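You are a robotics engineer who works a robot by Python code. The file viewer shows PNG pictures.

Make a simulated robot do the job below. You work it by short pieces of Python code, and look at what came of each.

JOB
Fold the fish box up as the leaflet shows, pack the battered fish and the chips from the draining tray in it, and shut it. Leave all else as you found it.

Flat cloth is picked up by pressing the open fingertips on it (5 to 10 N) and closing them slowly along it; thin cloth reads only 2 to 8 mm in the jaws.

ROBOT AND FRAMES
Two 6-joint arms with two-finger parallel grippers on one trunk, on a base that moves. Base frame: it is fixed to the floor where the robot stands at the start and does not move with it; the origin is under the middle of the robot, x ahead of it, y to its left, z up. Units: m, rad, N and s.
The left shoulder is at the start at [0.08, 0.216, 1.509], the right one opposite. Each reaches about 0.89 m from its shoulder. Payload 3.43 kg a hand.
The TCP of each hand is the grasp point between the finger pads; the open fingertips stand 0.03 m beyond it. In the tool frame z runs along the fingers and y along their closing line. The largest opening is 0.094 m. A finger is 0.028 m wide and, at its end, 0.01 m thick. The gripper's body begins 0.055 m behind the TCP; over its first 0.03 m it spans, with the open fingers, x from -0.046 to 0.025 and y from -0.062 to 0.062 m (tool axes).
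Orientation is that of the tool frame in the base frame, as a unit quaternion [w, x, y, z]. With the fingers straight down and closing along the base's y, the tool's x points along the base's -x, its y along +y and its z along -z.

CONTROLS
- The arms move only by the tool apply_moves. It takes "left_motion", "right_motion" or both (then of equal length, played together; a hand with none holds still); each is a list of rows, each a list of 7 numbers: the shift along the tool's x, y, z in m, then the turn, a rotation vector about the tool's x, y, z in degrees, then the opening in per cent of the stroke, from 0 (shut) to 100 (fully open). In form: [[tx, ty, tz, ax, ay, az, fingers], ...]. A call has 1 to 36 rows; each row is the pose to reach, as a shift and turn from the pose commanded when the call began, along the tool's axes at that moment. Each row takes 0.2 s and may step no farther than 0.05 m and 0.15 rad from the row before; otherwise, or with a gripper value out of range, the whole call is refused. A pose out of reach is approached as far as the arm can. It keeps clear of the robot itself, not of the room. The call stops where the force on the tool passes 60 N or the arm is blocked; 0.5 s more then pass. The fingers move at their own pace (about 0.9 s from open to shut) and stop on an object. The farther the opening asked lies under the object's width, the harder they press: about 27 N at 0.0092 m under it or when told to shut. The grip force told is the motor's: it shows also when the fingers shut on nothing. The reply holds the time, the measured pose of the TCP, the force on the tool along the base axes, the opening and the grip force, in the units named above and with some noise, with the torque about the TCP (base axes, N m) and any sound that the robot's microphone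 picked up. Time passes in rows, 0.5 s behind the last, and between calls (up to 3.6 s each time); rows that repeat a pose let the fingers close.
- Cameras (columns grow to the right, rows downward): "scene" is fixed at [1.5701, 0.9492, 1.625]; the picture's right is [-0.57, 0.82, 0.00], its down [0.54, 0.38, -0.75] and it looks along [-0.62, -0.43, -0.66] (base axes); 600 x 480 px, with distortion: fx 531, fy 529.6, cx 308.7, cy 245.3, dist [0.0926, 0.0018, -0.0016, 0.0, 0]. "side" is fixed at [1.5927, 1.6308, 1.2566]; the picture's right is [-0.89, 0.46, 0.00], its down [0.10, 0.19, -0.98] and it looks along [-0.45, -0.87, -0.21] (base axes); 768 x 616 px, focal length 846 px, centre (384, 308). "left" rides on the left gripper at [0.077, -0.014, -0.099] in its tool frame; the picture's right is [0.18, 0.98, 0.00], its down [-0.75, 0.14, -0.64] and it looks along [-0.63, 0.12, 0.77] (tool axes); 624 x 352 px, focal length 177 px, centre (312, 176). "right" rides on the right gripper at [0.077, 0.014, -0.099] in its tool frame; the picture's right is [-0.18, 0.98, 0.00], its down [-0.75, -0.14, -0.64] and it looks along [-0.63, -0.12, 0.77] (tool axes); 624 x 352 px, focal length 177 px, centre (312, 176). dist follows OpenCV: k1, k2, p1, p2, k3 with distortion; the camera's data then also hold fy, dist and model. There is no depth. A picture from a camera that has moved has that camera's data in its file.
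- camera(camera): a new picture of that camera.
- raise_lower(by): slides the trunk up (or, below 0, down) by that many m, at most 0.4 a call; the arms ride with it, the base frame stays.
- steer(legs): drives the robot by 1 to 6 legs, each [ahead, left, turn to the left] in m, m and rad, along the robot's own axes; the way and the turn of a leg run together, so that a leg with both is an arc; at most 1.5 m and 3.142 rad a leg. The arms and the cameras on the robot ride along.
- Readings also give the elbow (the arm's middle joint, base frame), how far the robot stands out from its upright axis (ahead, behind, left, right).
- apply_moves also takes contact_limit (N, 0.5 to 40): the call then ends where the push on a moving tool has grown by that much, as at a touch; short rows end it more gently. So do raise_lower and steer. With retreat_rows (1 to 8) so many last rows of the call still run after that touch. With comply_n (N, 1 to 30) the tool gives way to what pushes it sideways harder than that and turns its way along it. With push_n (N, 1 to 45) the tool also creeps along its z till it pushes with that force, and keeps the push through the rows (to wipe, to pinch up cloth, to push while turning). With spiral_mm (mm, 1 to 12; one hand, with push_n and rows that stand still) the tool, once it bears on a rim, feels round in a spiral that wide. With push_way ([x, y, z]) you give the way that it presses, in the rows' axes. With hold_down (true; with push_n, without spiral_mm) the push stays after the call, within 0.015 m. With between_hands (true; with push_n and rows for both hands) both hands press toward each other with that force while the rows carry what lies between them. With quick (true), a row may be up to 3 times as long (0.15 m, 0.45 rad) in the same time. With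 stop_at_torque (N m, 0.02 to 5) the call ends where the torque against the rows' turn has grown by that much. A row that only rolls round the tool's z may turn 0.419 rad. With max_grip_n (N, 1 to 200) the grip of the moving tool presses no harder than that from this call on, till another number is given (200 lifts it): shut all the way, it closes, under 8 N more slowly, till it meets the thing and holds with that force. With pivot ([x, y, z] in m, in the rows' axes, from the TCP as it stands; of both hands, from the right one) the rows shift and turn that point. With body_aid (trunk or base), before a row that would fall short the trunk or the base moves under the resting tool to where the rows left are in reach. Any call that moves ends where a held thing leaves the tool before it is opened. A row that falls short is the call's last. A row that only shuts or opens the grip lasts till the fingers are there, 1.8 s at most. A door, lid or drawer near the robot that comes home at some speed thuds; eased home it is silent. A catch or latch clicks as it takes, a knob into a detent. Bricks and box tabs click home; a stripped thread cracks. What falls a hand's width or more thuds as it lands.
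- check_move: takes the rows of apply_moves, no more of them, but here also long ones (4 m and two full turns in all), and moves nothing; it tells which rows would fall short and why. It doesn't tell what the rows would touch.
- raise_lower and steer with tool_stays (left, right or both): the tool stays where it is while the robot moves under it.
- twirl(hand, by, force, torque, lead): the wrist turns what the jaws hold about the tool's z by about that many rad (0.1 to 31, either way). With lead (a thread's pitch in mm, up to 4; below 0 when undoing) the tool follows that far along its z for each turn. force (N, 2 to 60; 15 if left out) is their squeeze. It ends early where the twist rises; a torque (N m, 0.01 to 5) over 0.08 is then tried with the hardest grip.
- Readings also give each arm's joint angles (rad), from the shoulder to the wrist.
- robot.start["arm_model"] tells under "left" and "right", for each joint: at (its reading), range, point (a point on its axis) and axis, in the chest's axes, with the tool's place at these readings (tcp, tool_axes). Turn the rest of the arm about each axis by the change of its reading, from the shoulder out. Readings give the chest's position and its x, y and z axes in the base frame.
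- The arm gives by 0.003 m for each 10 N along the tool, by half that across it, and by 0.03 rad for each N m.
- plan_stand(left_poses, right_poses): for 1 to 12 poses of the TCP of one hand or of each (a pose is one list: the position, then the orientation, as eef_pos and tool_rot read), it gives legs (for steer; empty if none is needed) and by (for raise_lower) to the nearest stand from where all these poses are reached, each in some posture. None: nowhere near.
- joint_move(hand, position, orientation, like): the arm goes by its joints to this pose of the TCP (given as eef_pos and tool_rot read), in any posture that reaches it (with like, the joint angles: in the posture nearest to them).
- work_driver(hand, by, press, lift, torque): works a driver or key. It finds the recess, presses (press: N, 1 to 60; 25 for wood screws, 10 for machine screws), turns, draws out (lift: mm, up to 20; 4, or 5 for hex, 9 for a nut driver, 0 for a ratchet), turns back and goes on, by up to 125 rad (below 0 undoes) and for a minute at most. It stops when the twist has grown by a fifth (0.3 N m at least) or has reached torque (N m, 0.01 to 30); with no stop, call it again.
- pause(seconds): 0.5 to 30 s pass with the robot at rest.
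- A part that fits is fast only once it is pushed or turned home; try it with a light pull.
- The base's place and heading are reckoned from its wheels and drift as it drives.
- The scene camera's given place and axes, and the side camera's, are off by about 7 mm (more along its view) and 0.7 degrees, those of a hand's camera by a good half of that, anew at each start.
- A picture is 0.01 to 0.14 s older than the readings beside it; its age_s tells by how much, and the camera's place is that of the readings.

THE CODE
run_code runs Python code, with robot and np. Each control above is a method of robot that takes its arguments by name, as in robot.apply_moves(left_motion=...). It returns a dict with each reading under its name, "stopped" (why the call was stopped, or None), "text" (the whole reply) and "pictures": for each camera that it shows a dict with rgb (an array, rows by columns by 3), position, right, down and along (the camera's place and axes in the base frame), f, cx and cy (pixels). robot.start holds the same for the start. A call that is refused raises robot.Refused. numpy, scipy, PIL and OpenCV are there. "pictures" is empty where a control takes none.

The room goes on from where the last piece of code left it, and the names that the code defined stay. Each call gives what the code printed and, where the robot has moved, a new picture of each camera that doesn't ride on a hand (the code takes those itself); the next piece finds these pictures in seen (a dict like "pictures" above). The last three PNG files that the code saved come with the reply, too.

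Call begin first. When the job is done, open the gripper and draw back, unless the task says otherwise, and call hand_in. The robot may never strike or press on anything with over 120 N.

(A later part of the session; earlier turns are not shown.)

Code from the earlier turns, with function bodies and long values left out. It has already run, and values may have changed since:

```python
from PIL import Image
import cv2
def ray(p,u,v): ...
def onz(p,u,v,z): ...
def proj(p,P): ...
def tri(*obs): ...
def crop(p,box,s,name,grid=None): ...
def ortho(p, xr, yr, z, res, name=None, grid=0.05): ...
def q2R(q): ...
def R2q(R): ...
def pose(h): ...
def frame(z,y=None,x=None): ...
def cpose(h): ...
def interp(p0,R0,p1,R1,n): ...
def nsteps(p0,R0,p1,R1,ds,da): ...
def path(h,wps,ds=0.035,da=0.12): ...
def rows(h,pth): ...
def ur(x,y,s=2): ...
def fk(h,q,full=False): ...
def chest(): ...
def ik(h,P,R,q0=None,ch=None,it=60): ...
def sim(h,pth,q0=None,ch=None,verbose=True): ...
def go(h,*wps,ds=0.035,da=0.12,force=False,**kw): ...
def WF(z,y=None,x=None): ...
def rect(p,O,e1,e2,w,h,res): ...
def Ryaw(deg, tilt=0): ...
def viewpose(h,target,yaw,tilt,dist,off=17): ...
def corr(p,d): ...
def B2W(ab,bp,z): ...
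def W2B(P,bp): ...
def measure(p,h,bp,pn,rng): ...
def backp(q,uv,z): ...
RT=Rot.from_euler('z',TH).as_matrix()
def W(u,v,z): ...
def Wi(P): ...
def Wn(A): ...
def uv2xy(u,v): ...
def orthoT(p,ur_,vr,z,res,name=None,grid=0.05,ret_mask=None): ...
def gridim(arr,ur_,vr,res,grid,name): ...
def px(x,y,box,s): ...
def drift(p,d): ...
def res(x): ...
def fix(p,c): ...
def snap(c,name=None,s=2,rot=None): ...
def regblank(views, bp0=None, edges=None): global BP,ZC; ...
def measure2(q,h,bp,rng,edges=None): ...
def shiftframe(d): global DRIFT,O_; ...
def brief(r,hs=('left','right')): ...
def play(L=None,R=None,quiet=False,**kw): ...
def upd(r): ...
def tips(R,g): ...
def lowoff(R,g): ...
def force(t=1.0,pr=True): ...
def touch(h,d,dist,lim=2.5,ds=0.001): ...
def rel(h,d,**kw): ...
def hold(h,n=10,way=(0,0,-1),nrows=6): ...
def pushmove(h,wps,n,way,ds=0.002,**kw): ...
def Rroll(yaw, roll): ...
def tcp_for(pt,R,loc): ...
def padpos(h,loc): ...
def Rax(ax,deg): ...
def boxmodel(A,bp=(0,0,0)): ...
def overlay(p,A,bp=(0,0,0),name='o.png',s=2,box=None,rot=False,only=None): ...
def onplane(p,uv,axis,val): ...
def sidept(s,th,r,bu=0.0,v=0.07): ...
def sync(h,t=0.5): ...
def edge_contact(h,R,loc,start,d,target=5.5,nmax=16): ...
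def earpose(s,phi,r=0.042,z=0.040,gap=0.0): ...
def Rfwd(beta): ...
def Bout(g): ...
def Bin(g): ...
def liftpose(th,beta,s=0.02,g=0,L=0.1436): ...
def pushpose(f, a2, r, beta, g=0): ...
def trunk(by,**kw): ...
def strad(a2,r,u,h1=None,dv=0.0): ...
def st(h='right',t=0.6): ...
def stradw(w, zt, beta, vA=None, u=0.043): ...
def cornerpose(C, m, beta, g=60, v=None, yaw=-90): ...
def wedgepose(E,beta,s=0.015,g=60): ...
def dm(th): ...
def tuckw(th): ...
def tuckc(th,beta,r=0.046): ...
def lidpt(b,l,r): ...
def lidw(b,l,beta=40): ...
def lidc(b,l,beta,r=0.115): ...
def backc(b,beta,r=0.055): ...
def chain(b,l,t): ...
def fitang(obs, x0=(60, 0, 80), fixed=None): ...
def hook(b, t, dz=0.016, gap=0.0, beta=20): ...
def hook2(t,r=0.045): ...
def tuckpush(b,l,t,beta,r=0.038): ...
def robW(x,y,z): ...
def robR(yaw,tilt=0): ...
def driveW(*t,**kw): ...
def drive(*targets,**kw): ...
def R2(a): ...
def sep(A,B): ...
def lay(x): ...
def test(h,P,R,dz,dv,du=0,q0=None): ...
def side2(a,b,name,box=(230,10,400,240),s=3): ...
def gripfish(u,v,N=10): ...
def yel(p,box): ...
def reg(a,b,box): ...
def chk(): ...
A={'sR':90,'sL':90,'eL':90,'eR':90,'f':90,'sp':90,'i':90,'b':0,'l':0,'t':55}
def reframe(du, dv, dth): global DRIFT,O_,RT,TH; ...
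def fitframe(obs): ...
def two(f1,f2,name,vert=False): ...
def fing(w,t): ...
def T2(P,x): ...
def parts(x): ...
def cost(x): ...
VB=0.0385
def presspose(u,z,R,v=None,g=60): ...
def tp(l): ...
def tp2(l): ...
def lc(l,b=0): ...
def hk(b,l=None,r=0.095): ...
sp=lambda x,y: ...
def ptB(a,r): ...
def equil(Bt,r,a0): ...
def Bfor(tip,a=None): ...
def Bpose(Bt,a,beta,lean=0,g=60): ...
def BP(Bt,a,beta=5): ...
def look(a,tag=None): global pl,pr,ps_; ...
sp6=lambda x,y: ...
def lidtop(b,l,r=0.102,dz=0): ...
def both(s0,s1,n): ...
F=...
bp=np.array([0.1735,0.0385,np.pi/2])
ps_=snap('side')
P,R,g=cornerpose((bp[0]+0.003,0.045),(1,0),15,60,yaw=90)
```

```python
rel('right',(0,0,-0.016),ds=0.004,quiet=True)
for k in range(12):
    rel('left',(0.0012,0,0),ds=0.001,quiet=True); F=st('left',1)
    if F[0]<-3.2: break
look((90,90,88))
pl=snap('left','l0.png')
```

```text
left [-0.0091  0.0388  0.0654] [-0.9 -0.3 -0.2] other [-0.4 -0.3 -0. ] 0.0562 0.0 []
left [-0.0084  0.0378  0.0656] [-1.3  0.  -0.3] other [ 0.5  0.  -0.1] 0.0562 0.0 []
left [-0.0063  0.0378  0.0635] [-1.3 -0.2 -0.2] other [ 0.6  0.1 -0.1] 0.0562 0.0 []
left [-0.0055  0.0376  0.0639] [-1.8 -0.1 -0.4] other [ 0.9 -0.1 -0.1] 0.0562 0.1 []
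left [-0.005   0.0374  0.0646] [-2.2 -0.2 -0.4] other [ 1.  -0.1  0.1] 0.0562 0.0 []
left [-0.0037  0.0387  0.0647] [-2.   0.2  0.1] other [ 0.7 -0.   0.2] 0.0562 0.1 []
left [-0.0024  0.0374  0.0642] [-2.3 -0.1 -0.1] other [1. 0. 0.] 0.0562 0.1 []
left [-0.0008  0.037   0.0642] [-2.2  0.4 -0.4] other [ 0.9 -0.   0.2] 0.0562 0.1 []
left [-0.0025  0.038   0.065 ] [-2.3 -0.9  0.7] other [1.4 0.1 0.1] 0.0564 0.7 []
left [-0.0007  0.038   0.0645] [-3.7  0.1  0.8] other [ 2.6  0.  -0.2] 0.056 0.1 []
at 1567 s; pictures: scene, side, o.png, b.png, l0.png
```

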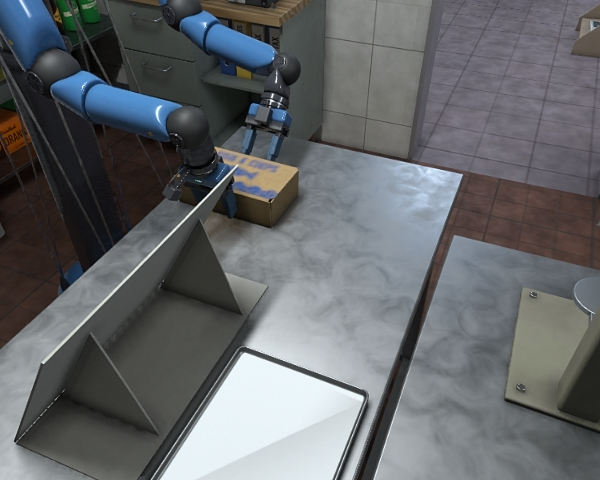

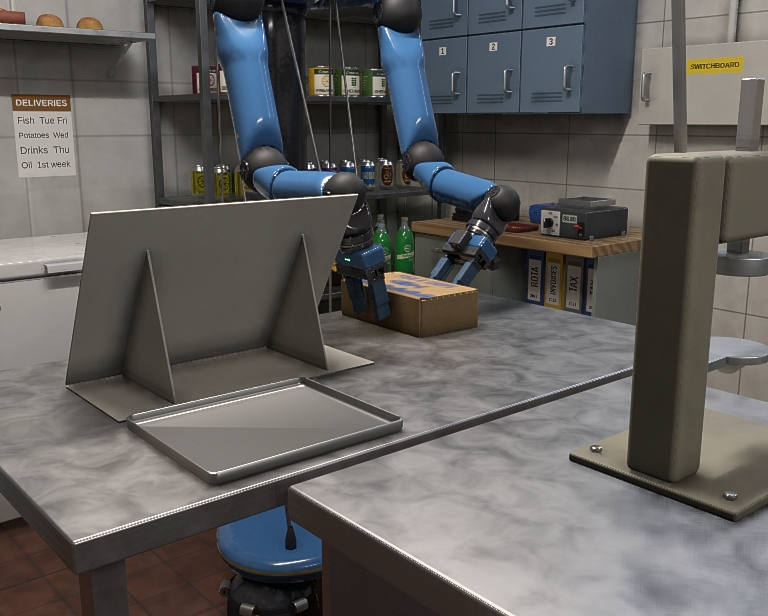

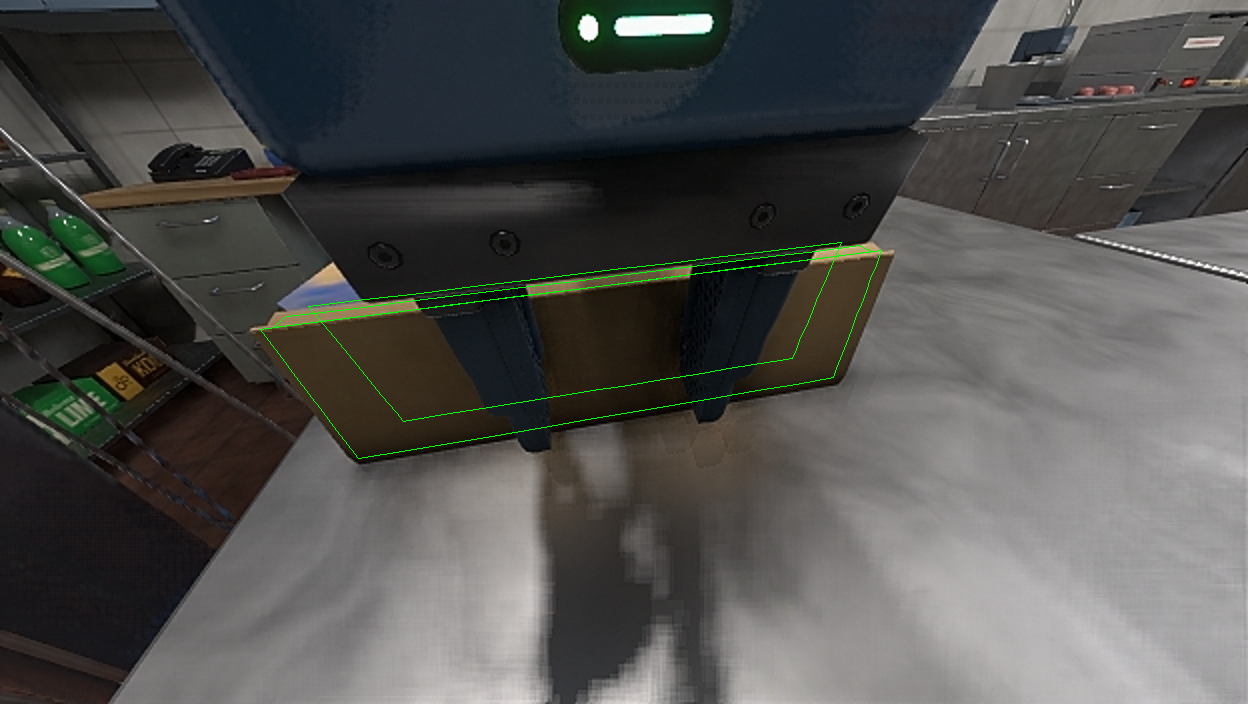

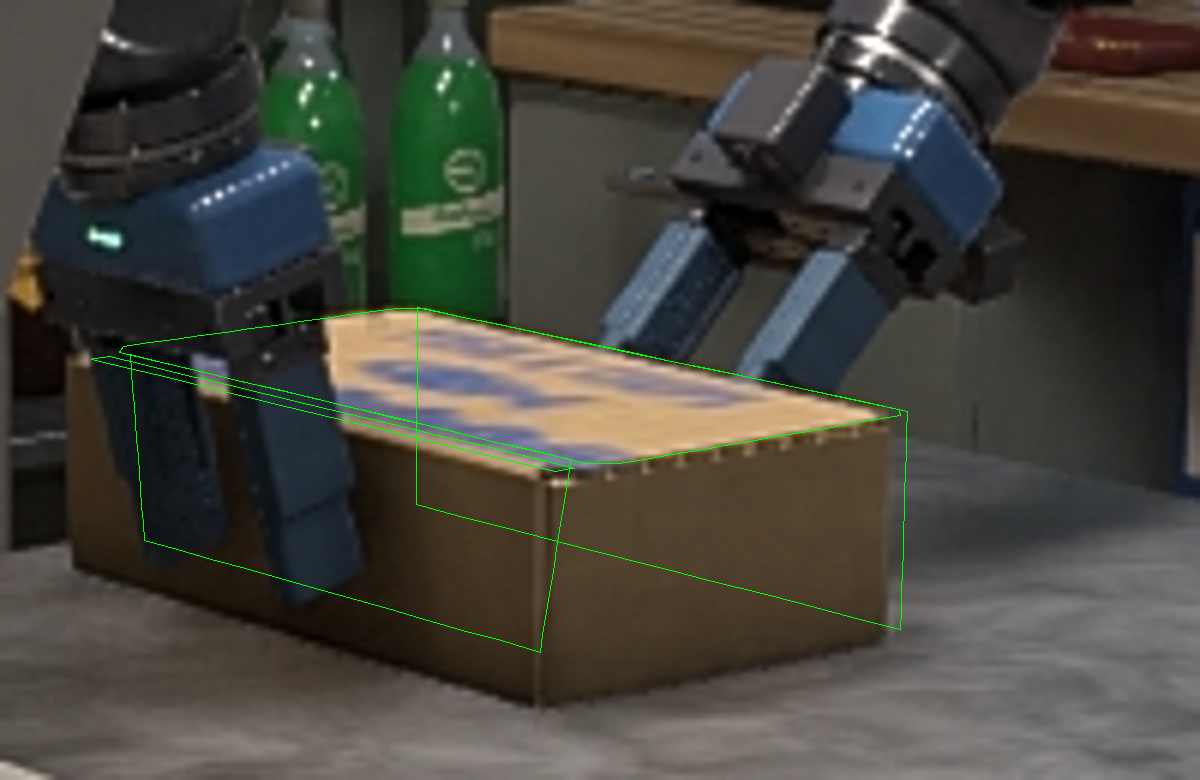

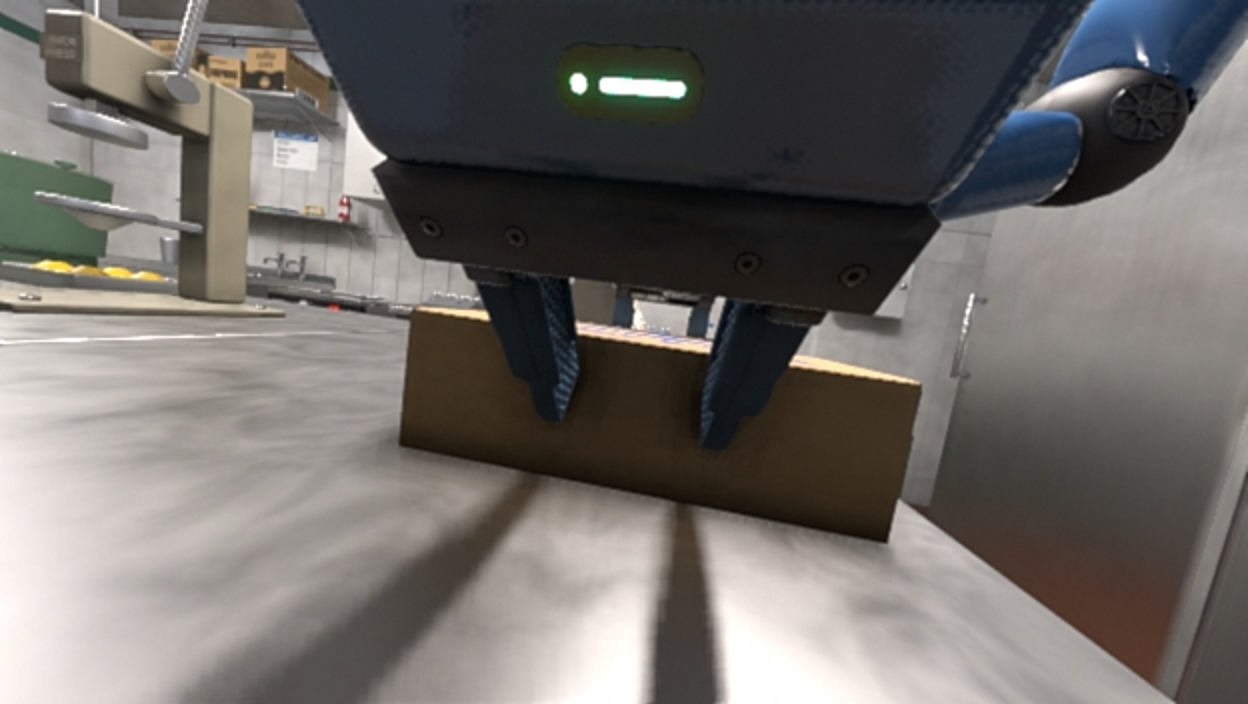

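```python
for k in range(6): F=force(30,False); print(F['left'].round(2),F['right'].round(2))
for k in range(6):
    rel('left',(-0.0015,0,0),ds=0.001,quiet=True); F=st('left',1)
rel('left',(-0.02,0,0),ds=0.003,quiet=True)
rel('right',(0.015,0,0),ds=0.003,quiet=True); st('right',3)
bp=np.array([0.1755,0.0385,np.pi/2]); look((88,92,86))
```

```text
[-3.39  0.15  0.59] [ 2.52  0.01 -0.01]
[-3.22  0.02  0.6 ] [ 2.74 -0.03 -0.06]
[-3.05  0.    0.52] [ 2.78  0.01 -0.01]
[-2.92 -0.04  0.51] [ 2.88 -0.05 -0.01]
[-3.01  0.01  0.47] [ 2.99  0.   -0.01]
[-3.02  0.01  0.54] [ 2.98 -0.03 -0.04]
left [-0.0001  0.0379  0.0647] [-2.6  0.8 -1.1] other [3.2 0.1 0.2] 0.0562 0.6 []
left [-0.0021  0.0389  0.0644] [-0.6 -0.   0. ] other [1.7 0.2 0.3] 0.0563 0.1 []
left [-0.0033  0.0385  0.0653] [-0.2  0.  -0.1] other [ 1.2 -0.3 -0.1] 0.0563 0.0 []
left [-0.0042  0.0386  0.0647] [ 0.1  0.1 -0.1] other [ 0.8  0.3 -0. ] 0.0563 0.0 []
left [-0.0055  0.0382  0.0633] [-0.   0.1  0.4] other [ 0.6 -0.  -0.3] 0.0563 0.0 []
left [-0.0075  0.038   0.0635] [-0.2  0.1 -0.2] other [1.1 0.1 0. ] 0.0563 0.0 []
right [0.2124 0.0401 0.0529] [-0.2  0.1 -0.1] other [-0.1  0.1 -0. ] 0.0559 0.0 []
at 1763 s; pictures: scene, side, o.png, b.png
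```

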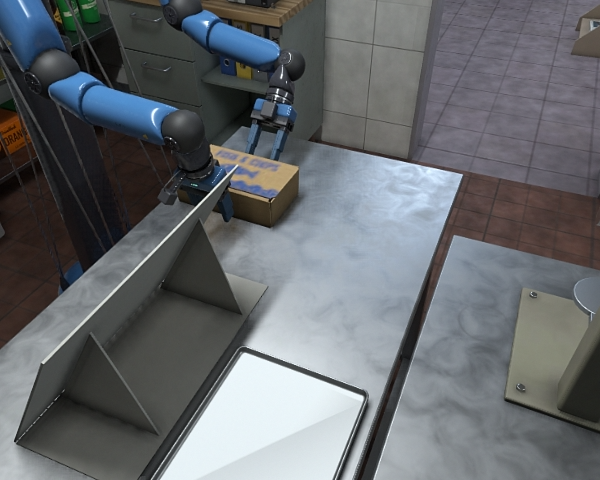

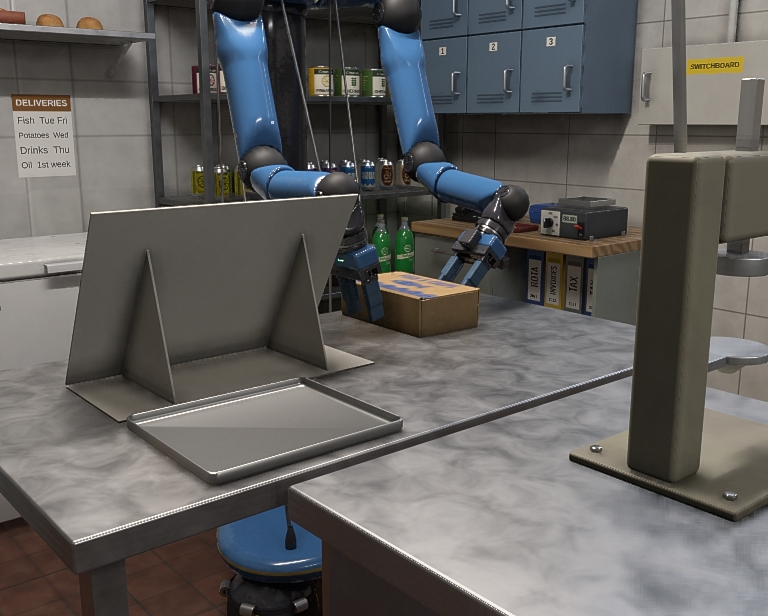

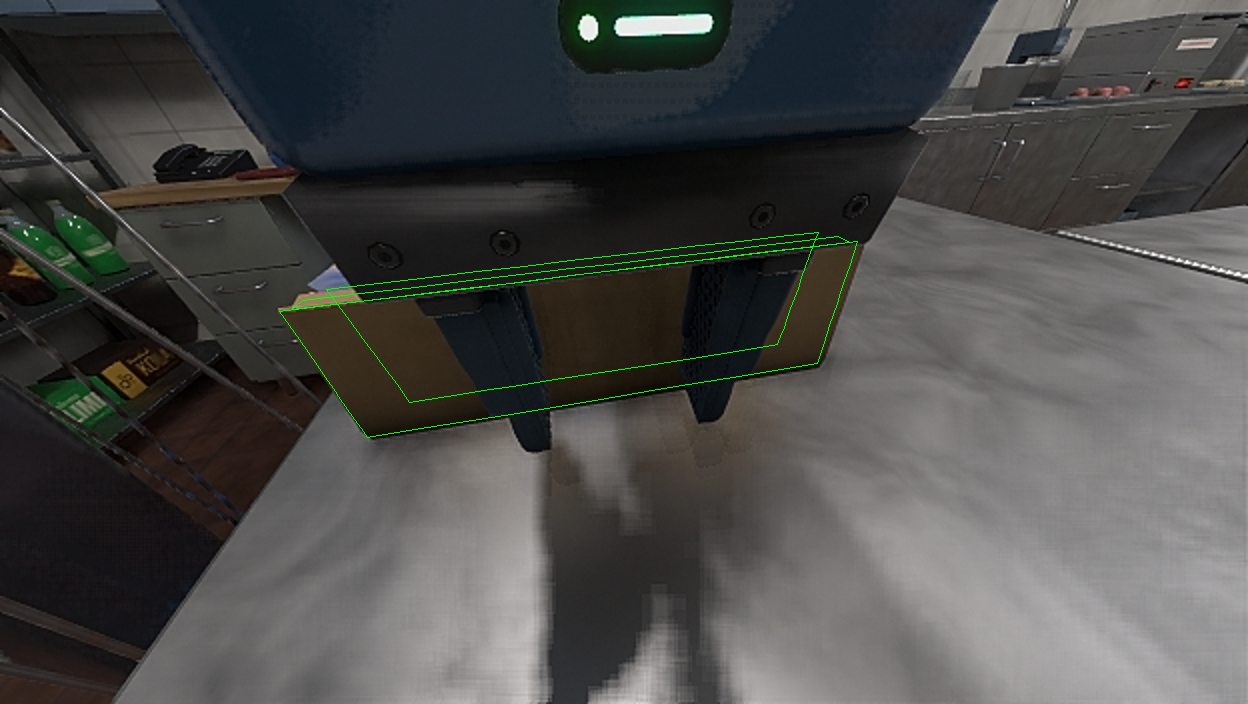

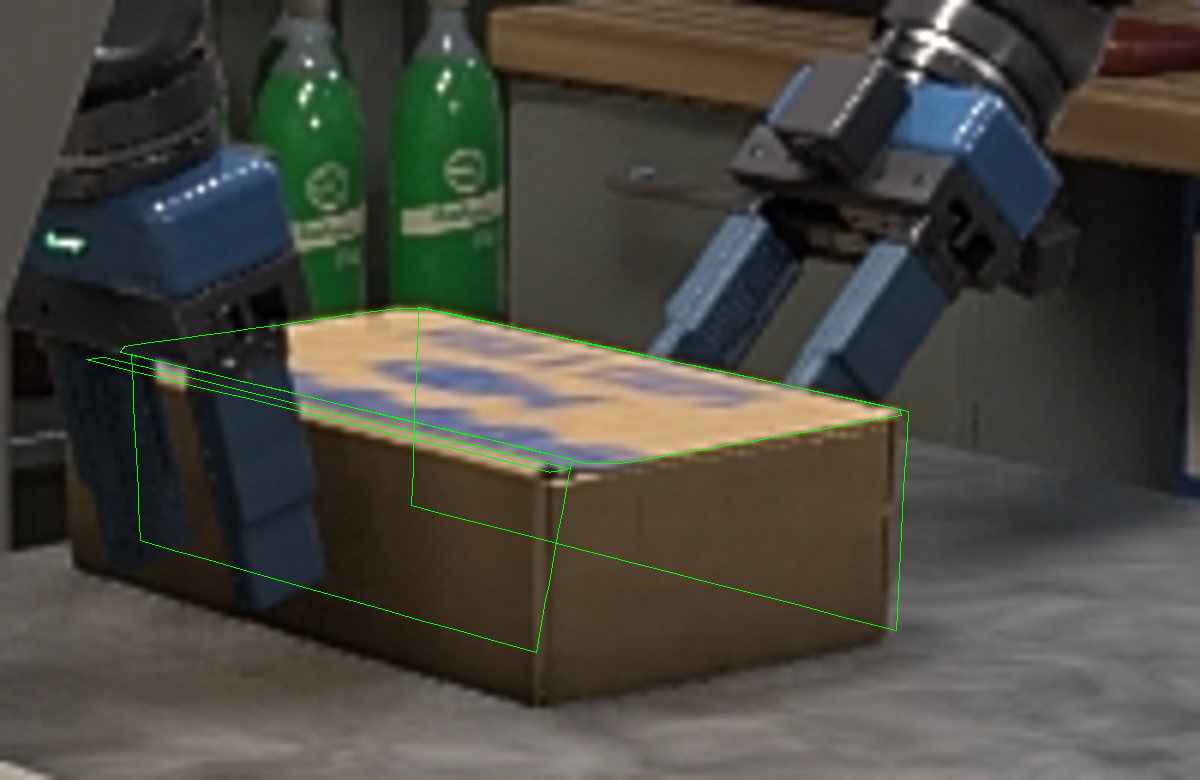

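```python
p,R=cpose('left'); go('left',(p+RT@np.array([-0.03,0,0.07]),R,100),(W(-0.07,-0.02,0.15),Ryaw(-45,15),100),ds=0.02,quiet=True)
p,R=cpose('right'); go('right',(p+RT@np.array([0.01,0,0.09]),R,100),(W(0.17,0.01,0.15),Ryaw(45,5),100),(W(0.13,0.0,0.15),Ryaw(0,0),100),ds=0.02,quiet=True)
st('right',2); s1=snap('side')
pr=snap('right','r0.png'); pl=snap('left','l0.png')
orthoT(pr,(0.0,0.20),(-0.10,0.18),0.070,0.0003,'o0.png',0.02)
```

```text
right [ 0.1283 -0.      0.1513] [ 0.1 -0.1 -0.1] other [ 0.2 -0.1 -0.2] 0.0941 0.0 []
at 1772 s; pictures: scene, side, r0.png, l0.png, o0.png
```

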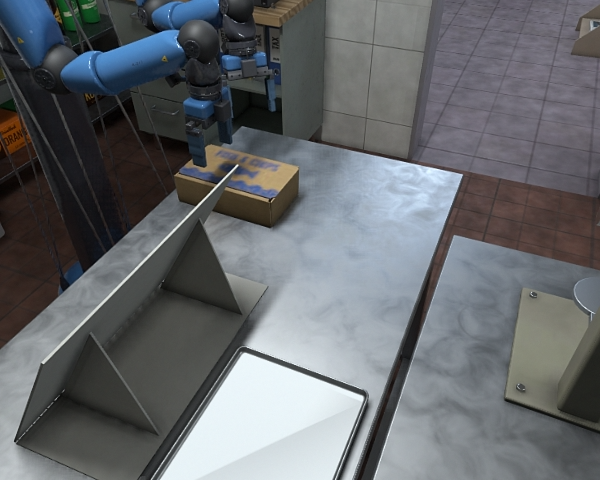

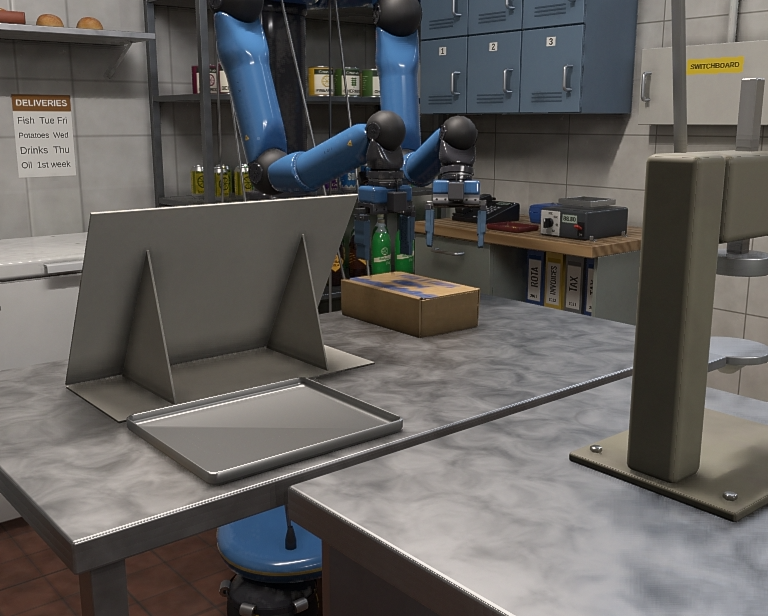

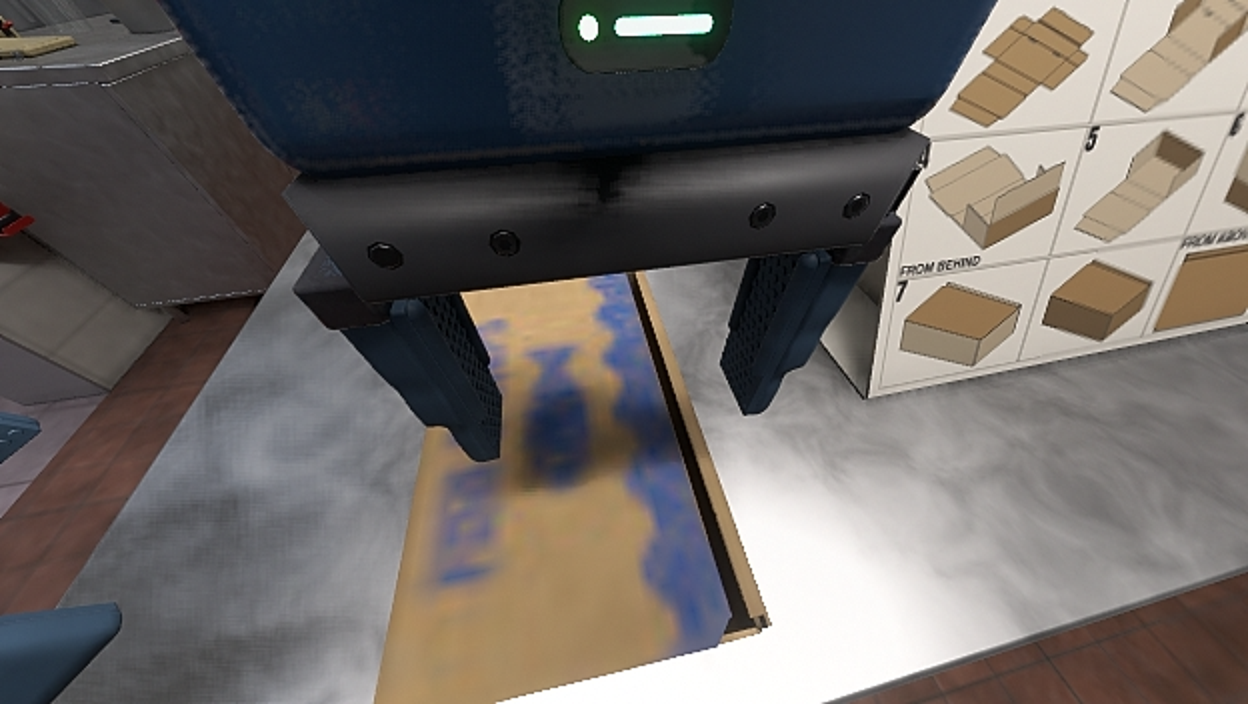

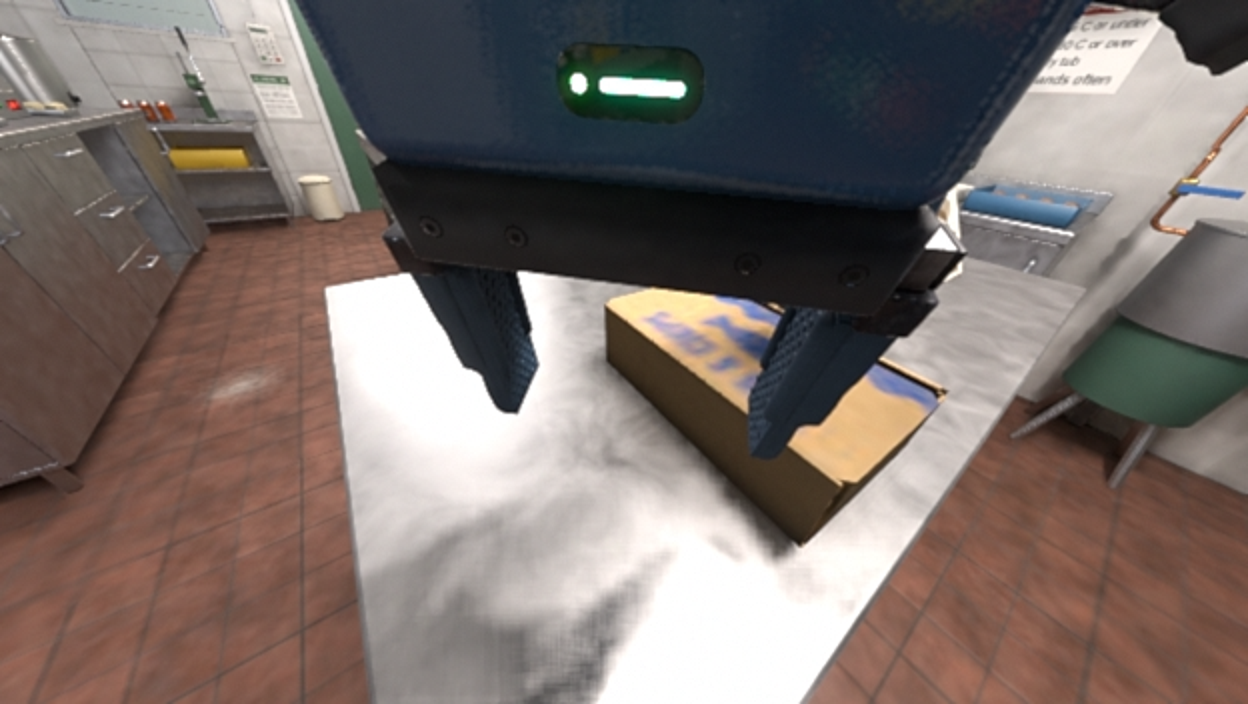

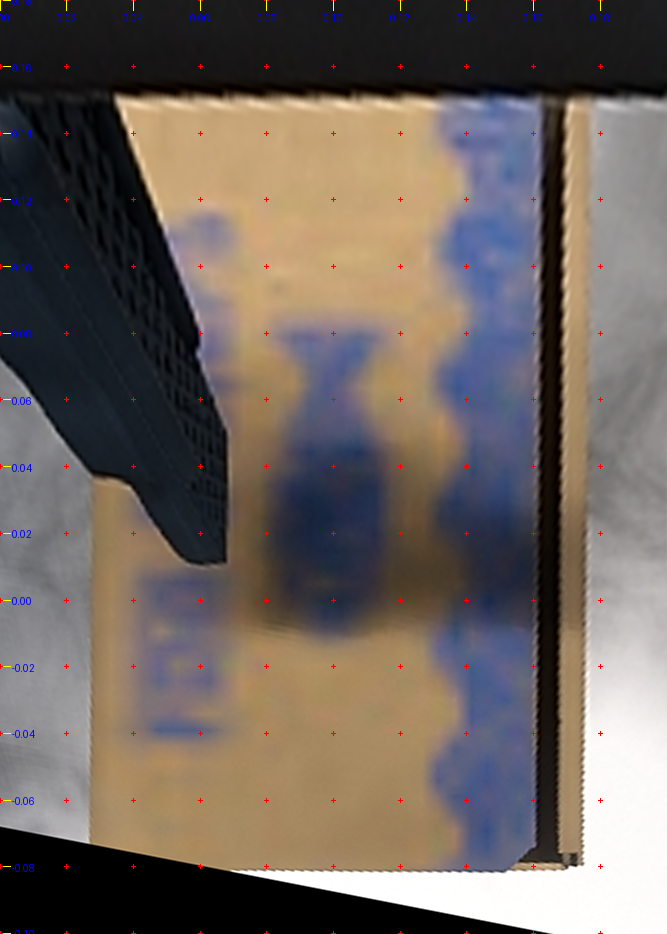

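```python
go('right',(W(0.24,-0.13,0.17),Ryaw(20,20),100),ds=0.02,quiet=True)
go('left',(W(-0.17,-0.12,0.17),Ryaw(-30,20),100),ds=0.02,quiet=True)
st('right',1); s1=snap('side'); r1=snap('right'); l1=snap('left')
for k in range(3): st('right',30)
s2=snap('side'); r2=snap('right','r0.png'); l2=snap('left','l0.png')
bx=(330,255,500,345)
two(Image.fromarray(s1['rgb']).crop(bx).resize((1020,540),Image.BICUBIC),Image.fromarray(s2['rgb']).crop(bx).resize((1020,540),Image.BICUBIC),'c.png',vert=True)
d=np.abs(cv2.GaussianBlur(s1['rgb'].astype(np.float32),(0,0),1)-cv2.GaussianBlur(s2['rgb'].astype(np.float32),(0,0),1))[bx[1]:bx[3],bx[0]:bx[2]].mean(-1); print(d.mean(),d.max())
```

```text
right [ 0.2382 -0.1287  0.173 ] [-0.1 -0.  -0.1] other [ 0.3  0.1 -0.1] 0.0941 0.1 []
right [ 0.2382 -0.1286  0.173 ] [0. 0. 0.] other [ 0.1  0.  -0. ] 0.0941 0.0 []
right [ 0.2382 -0.1286  0.173 ] [ 0.1  0.  -0. ] other [ 0.   0.  -0.1] 0.0941 0.1 []
right [ 0.2382 -0.1286  0.173 ] [-0. -0. -0.] other [-0.  0. -0.] 0.0941 0.0 []
0.35689294 1.2933973
at 1868 s; pictures: scene, side, r0.png, l0.png, c.png
```

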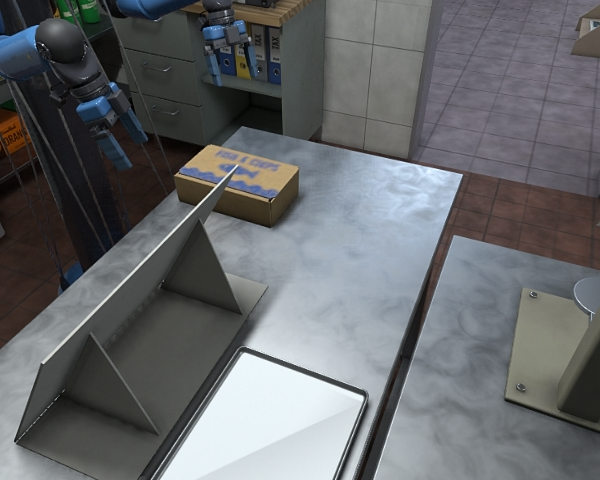

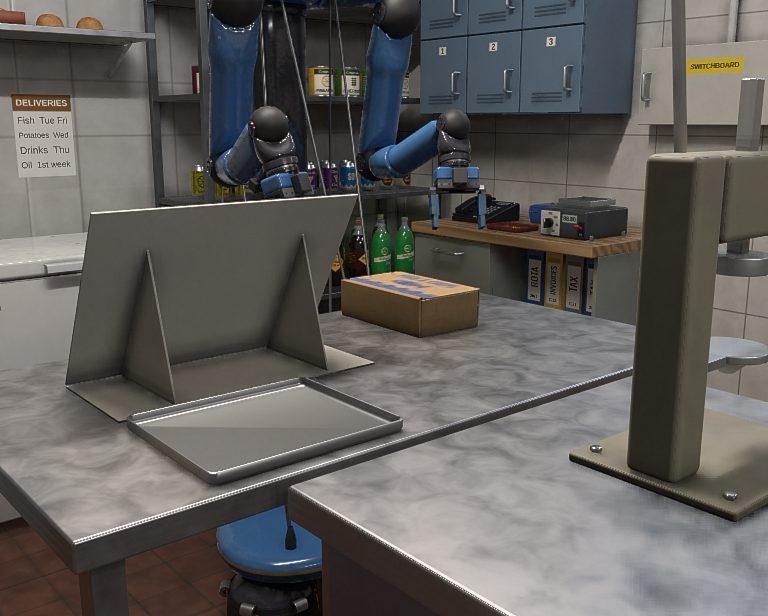

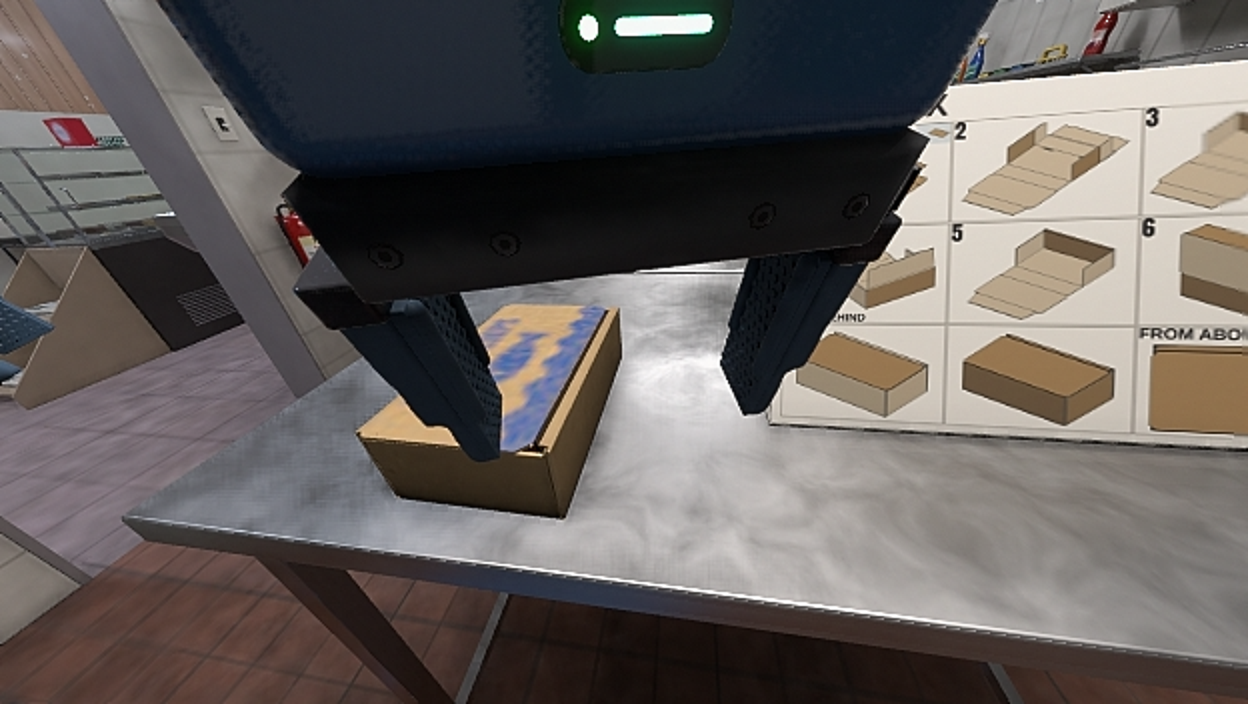

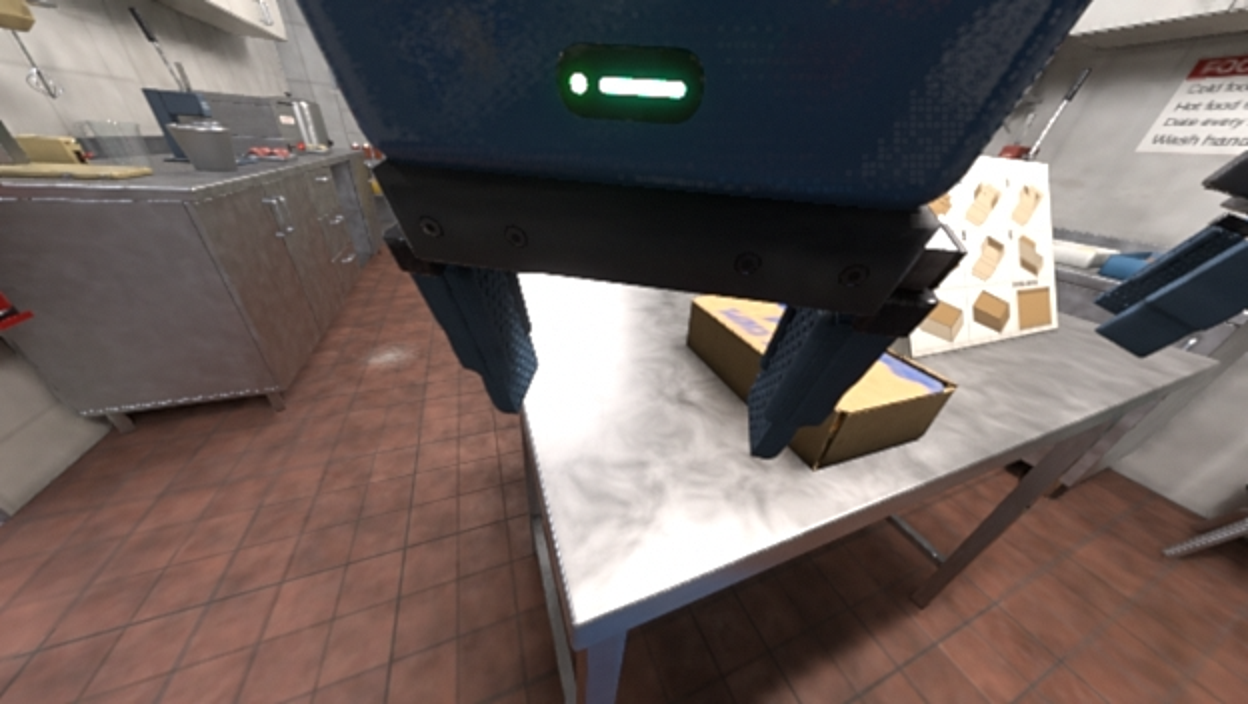

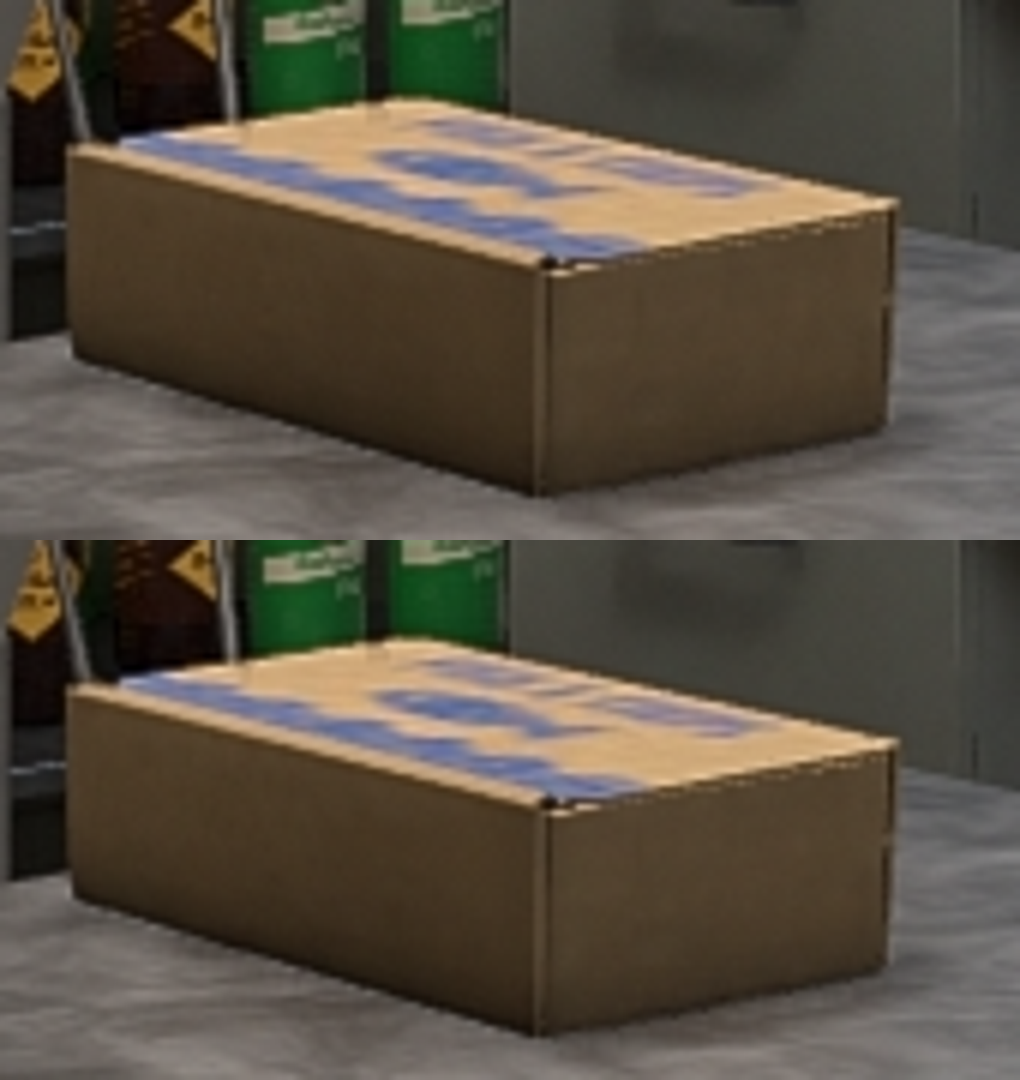

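```python
S=robot.start['pictures']
two(S['scene']['rgb'],snap('scene')['rgb'],'a.png'); two(S['side']['rgb'],snap('side')['rgb'],'b.png')
```

```text
at 1868 s; pictures: a.png, b.png
```

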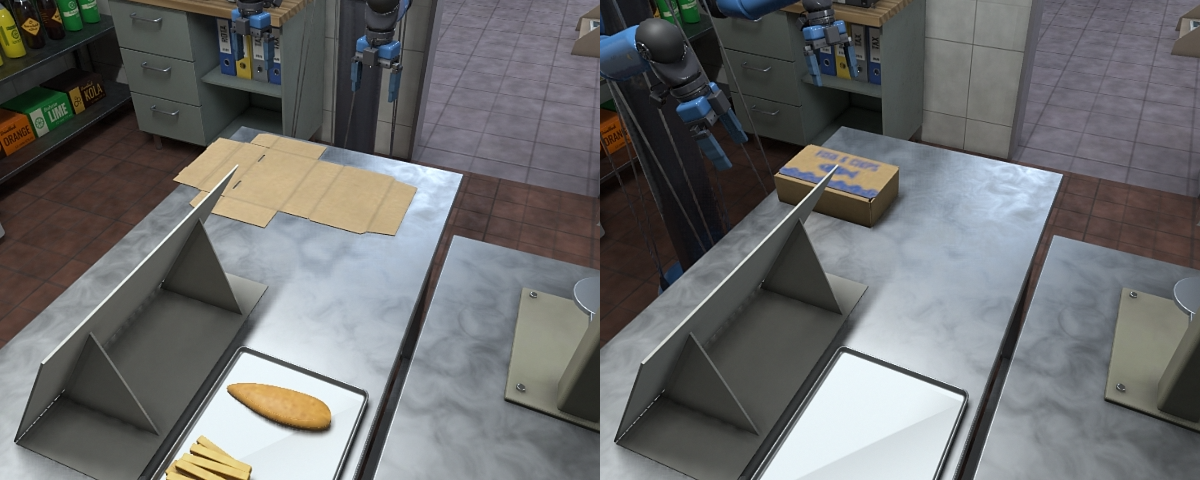

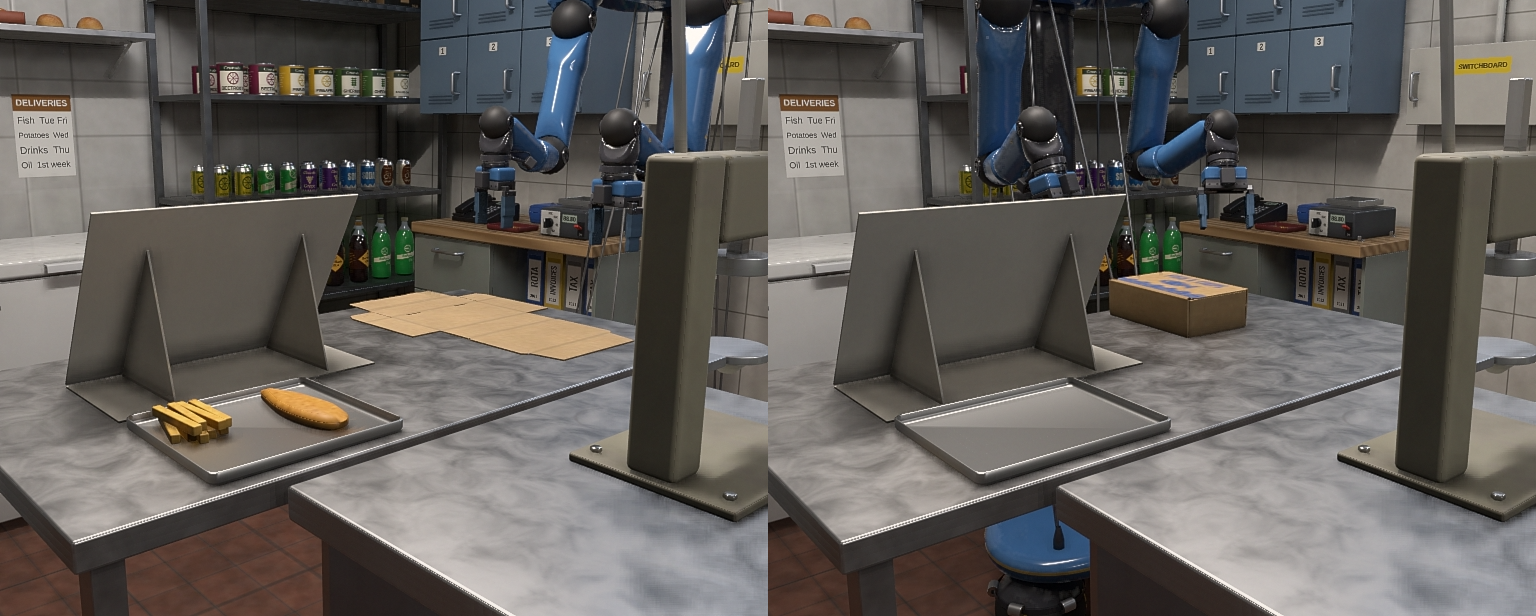

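Request:
hand_in()

```text
Handed in.
```

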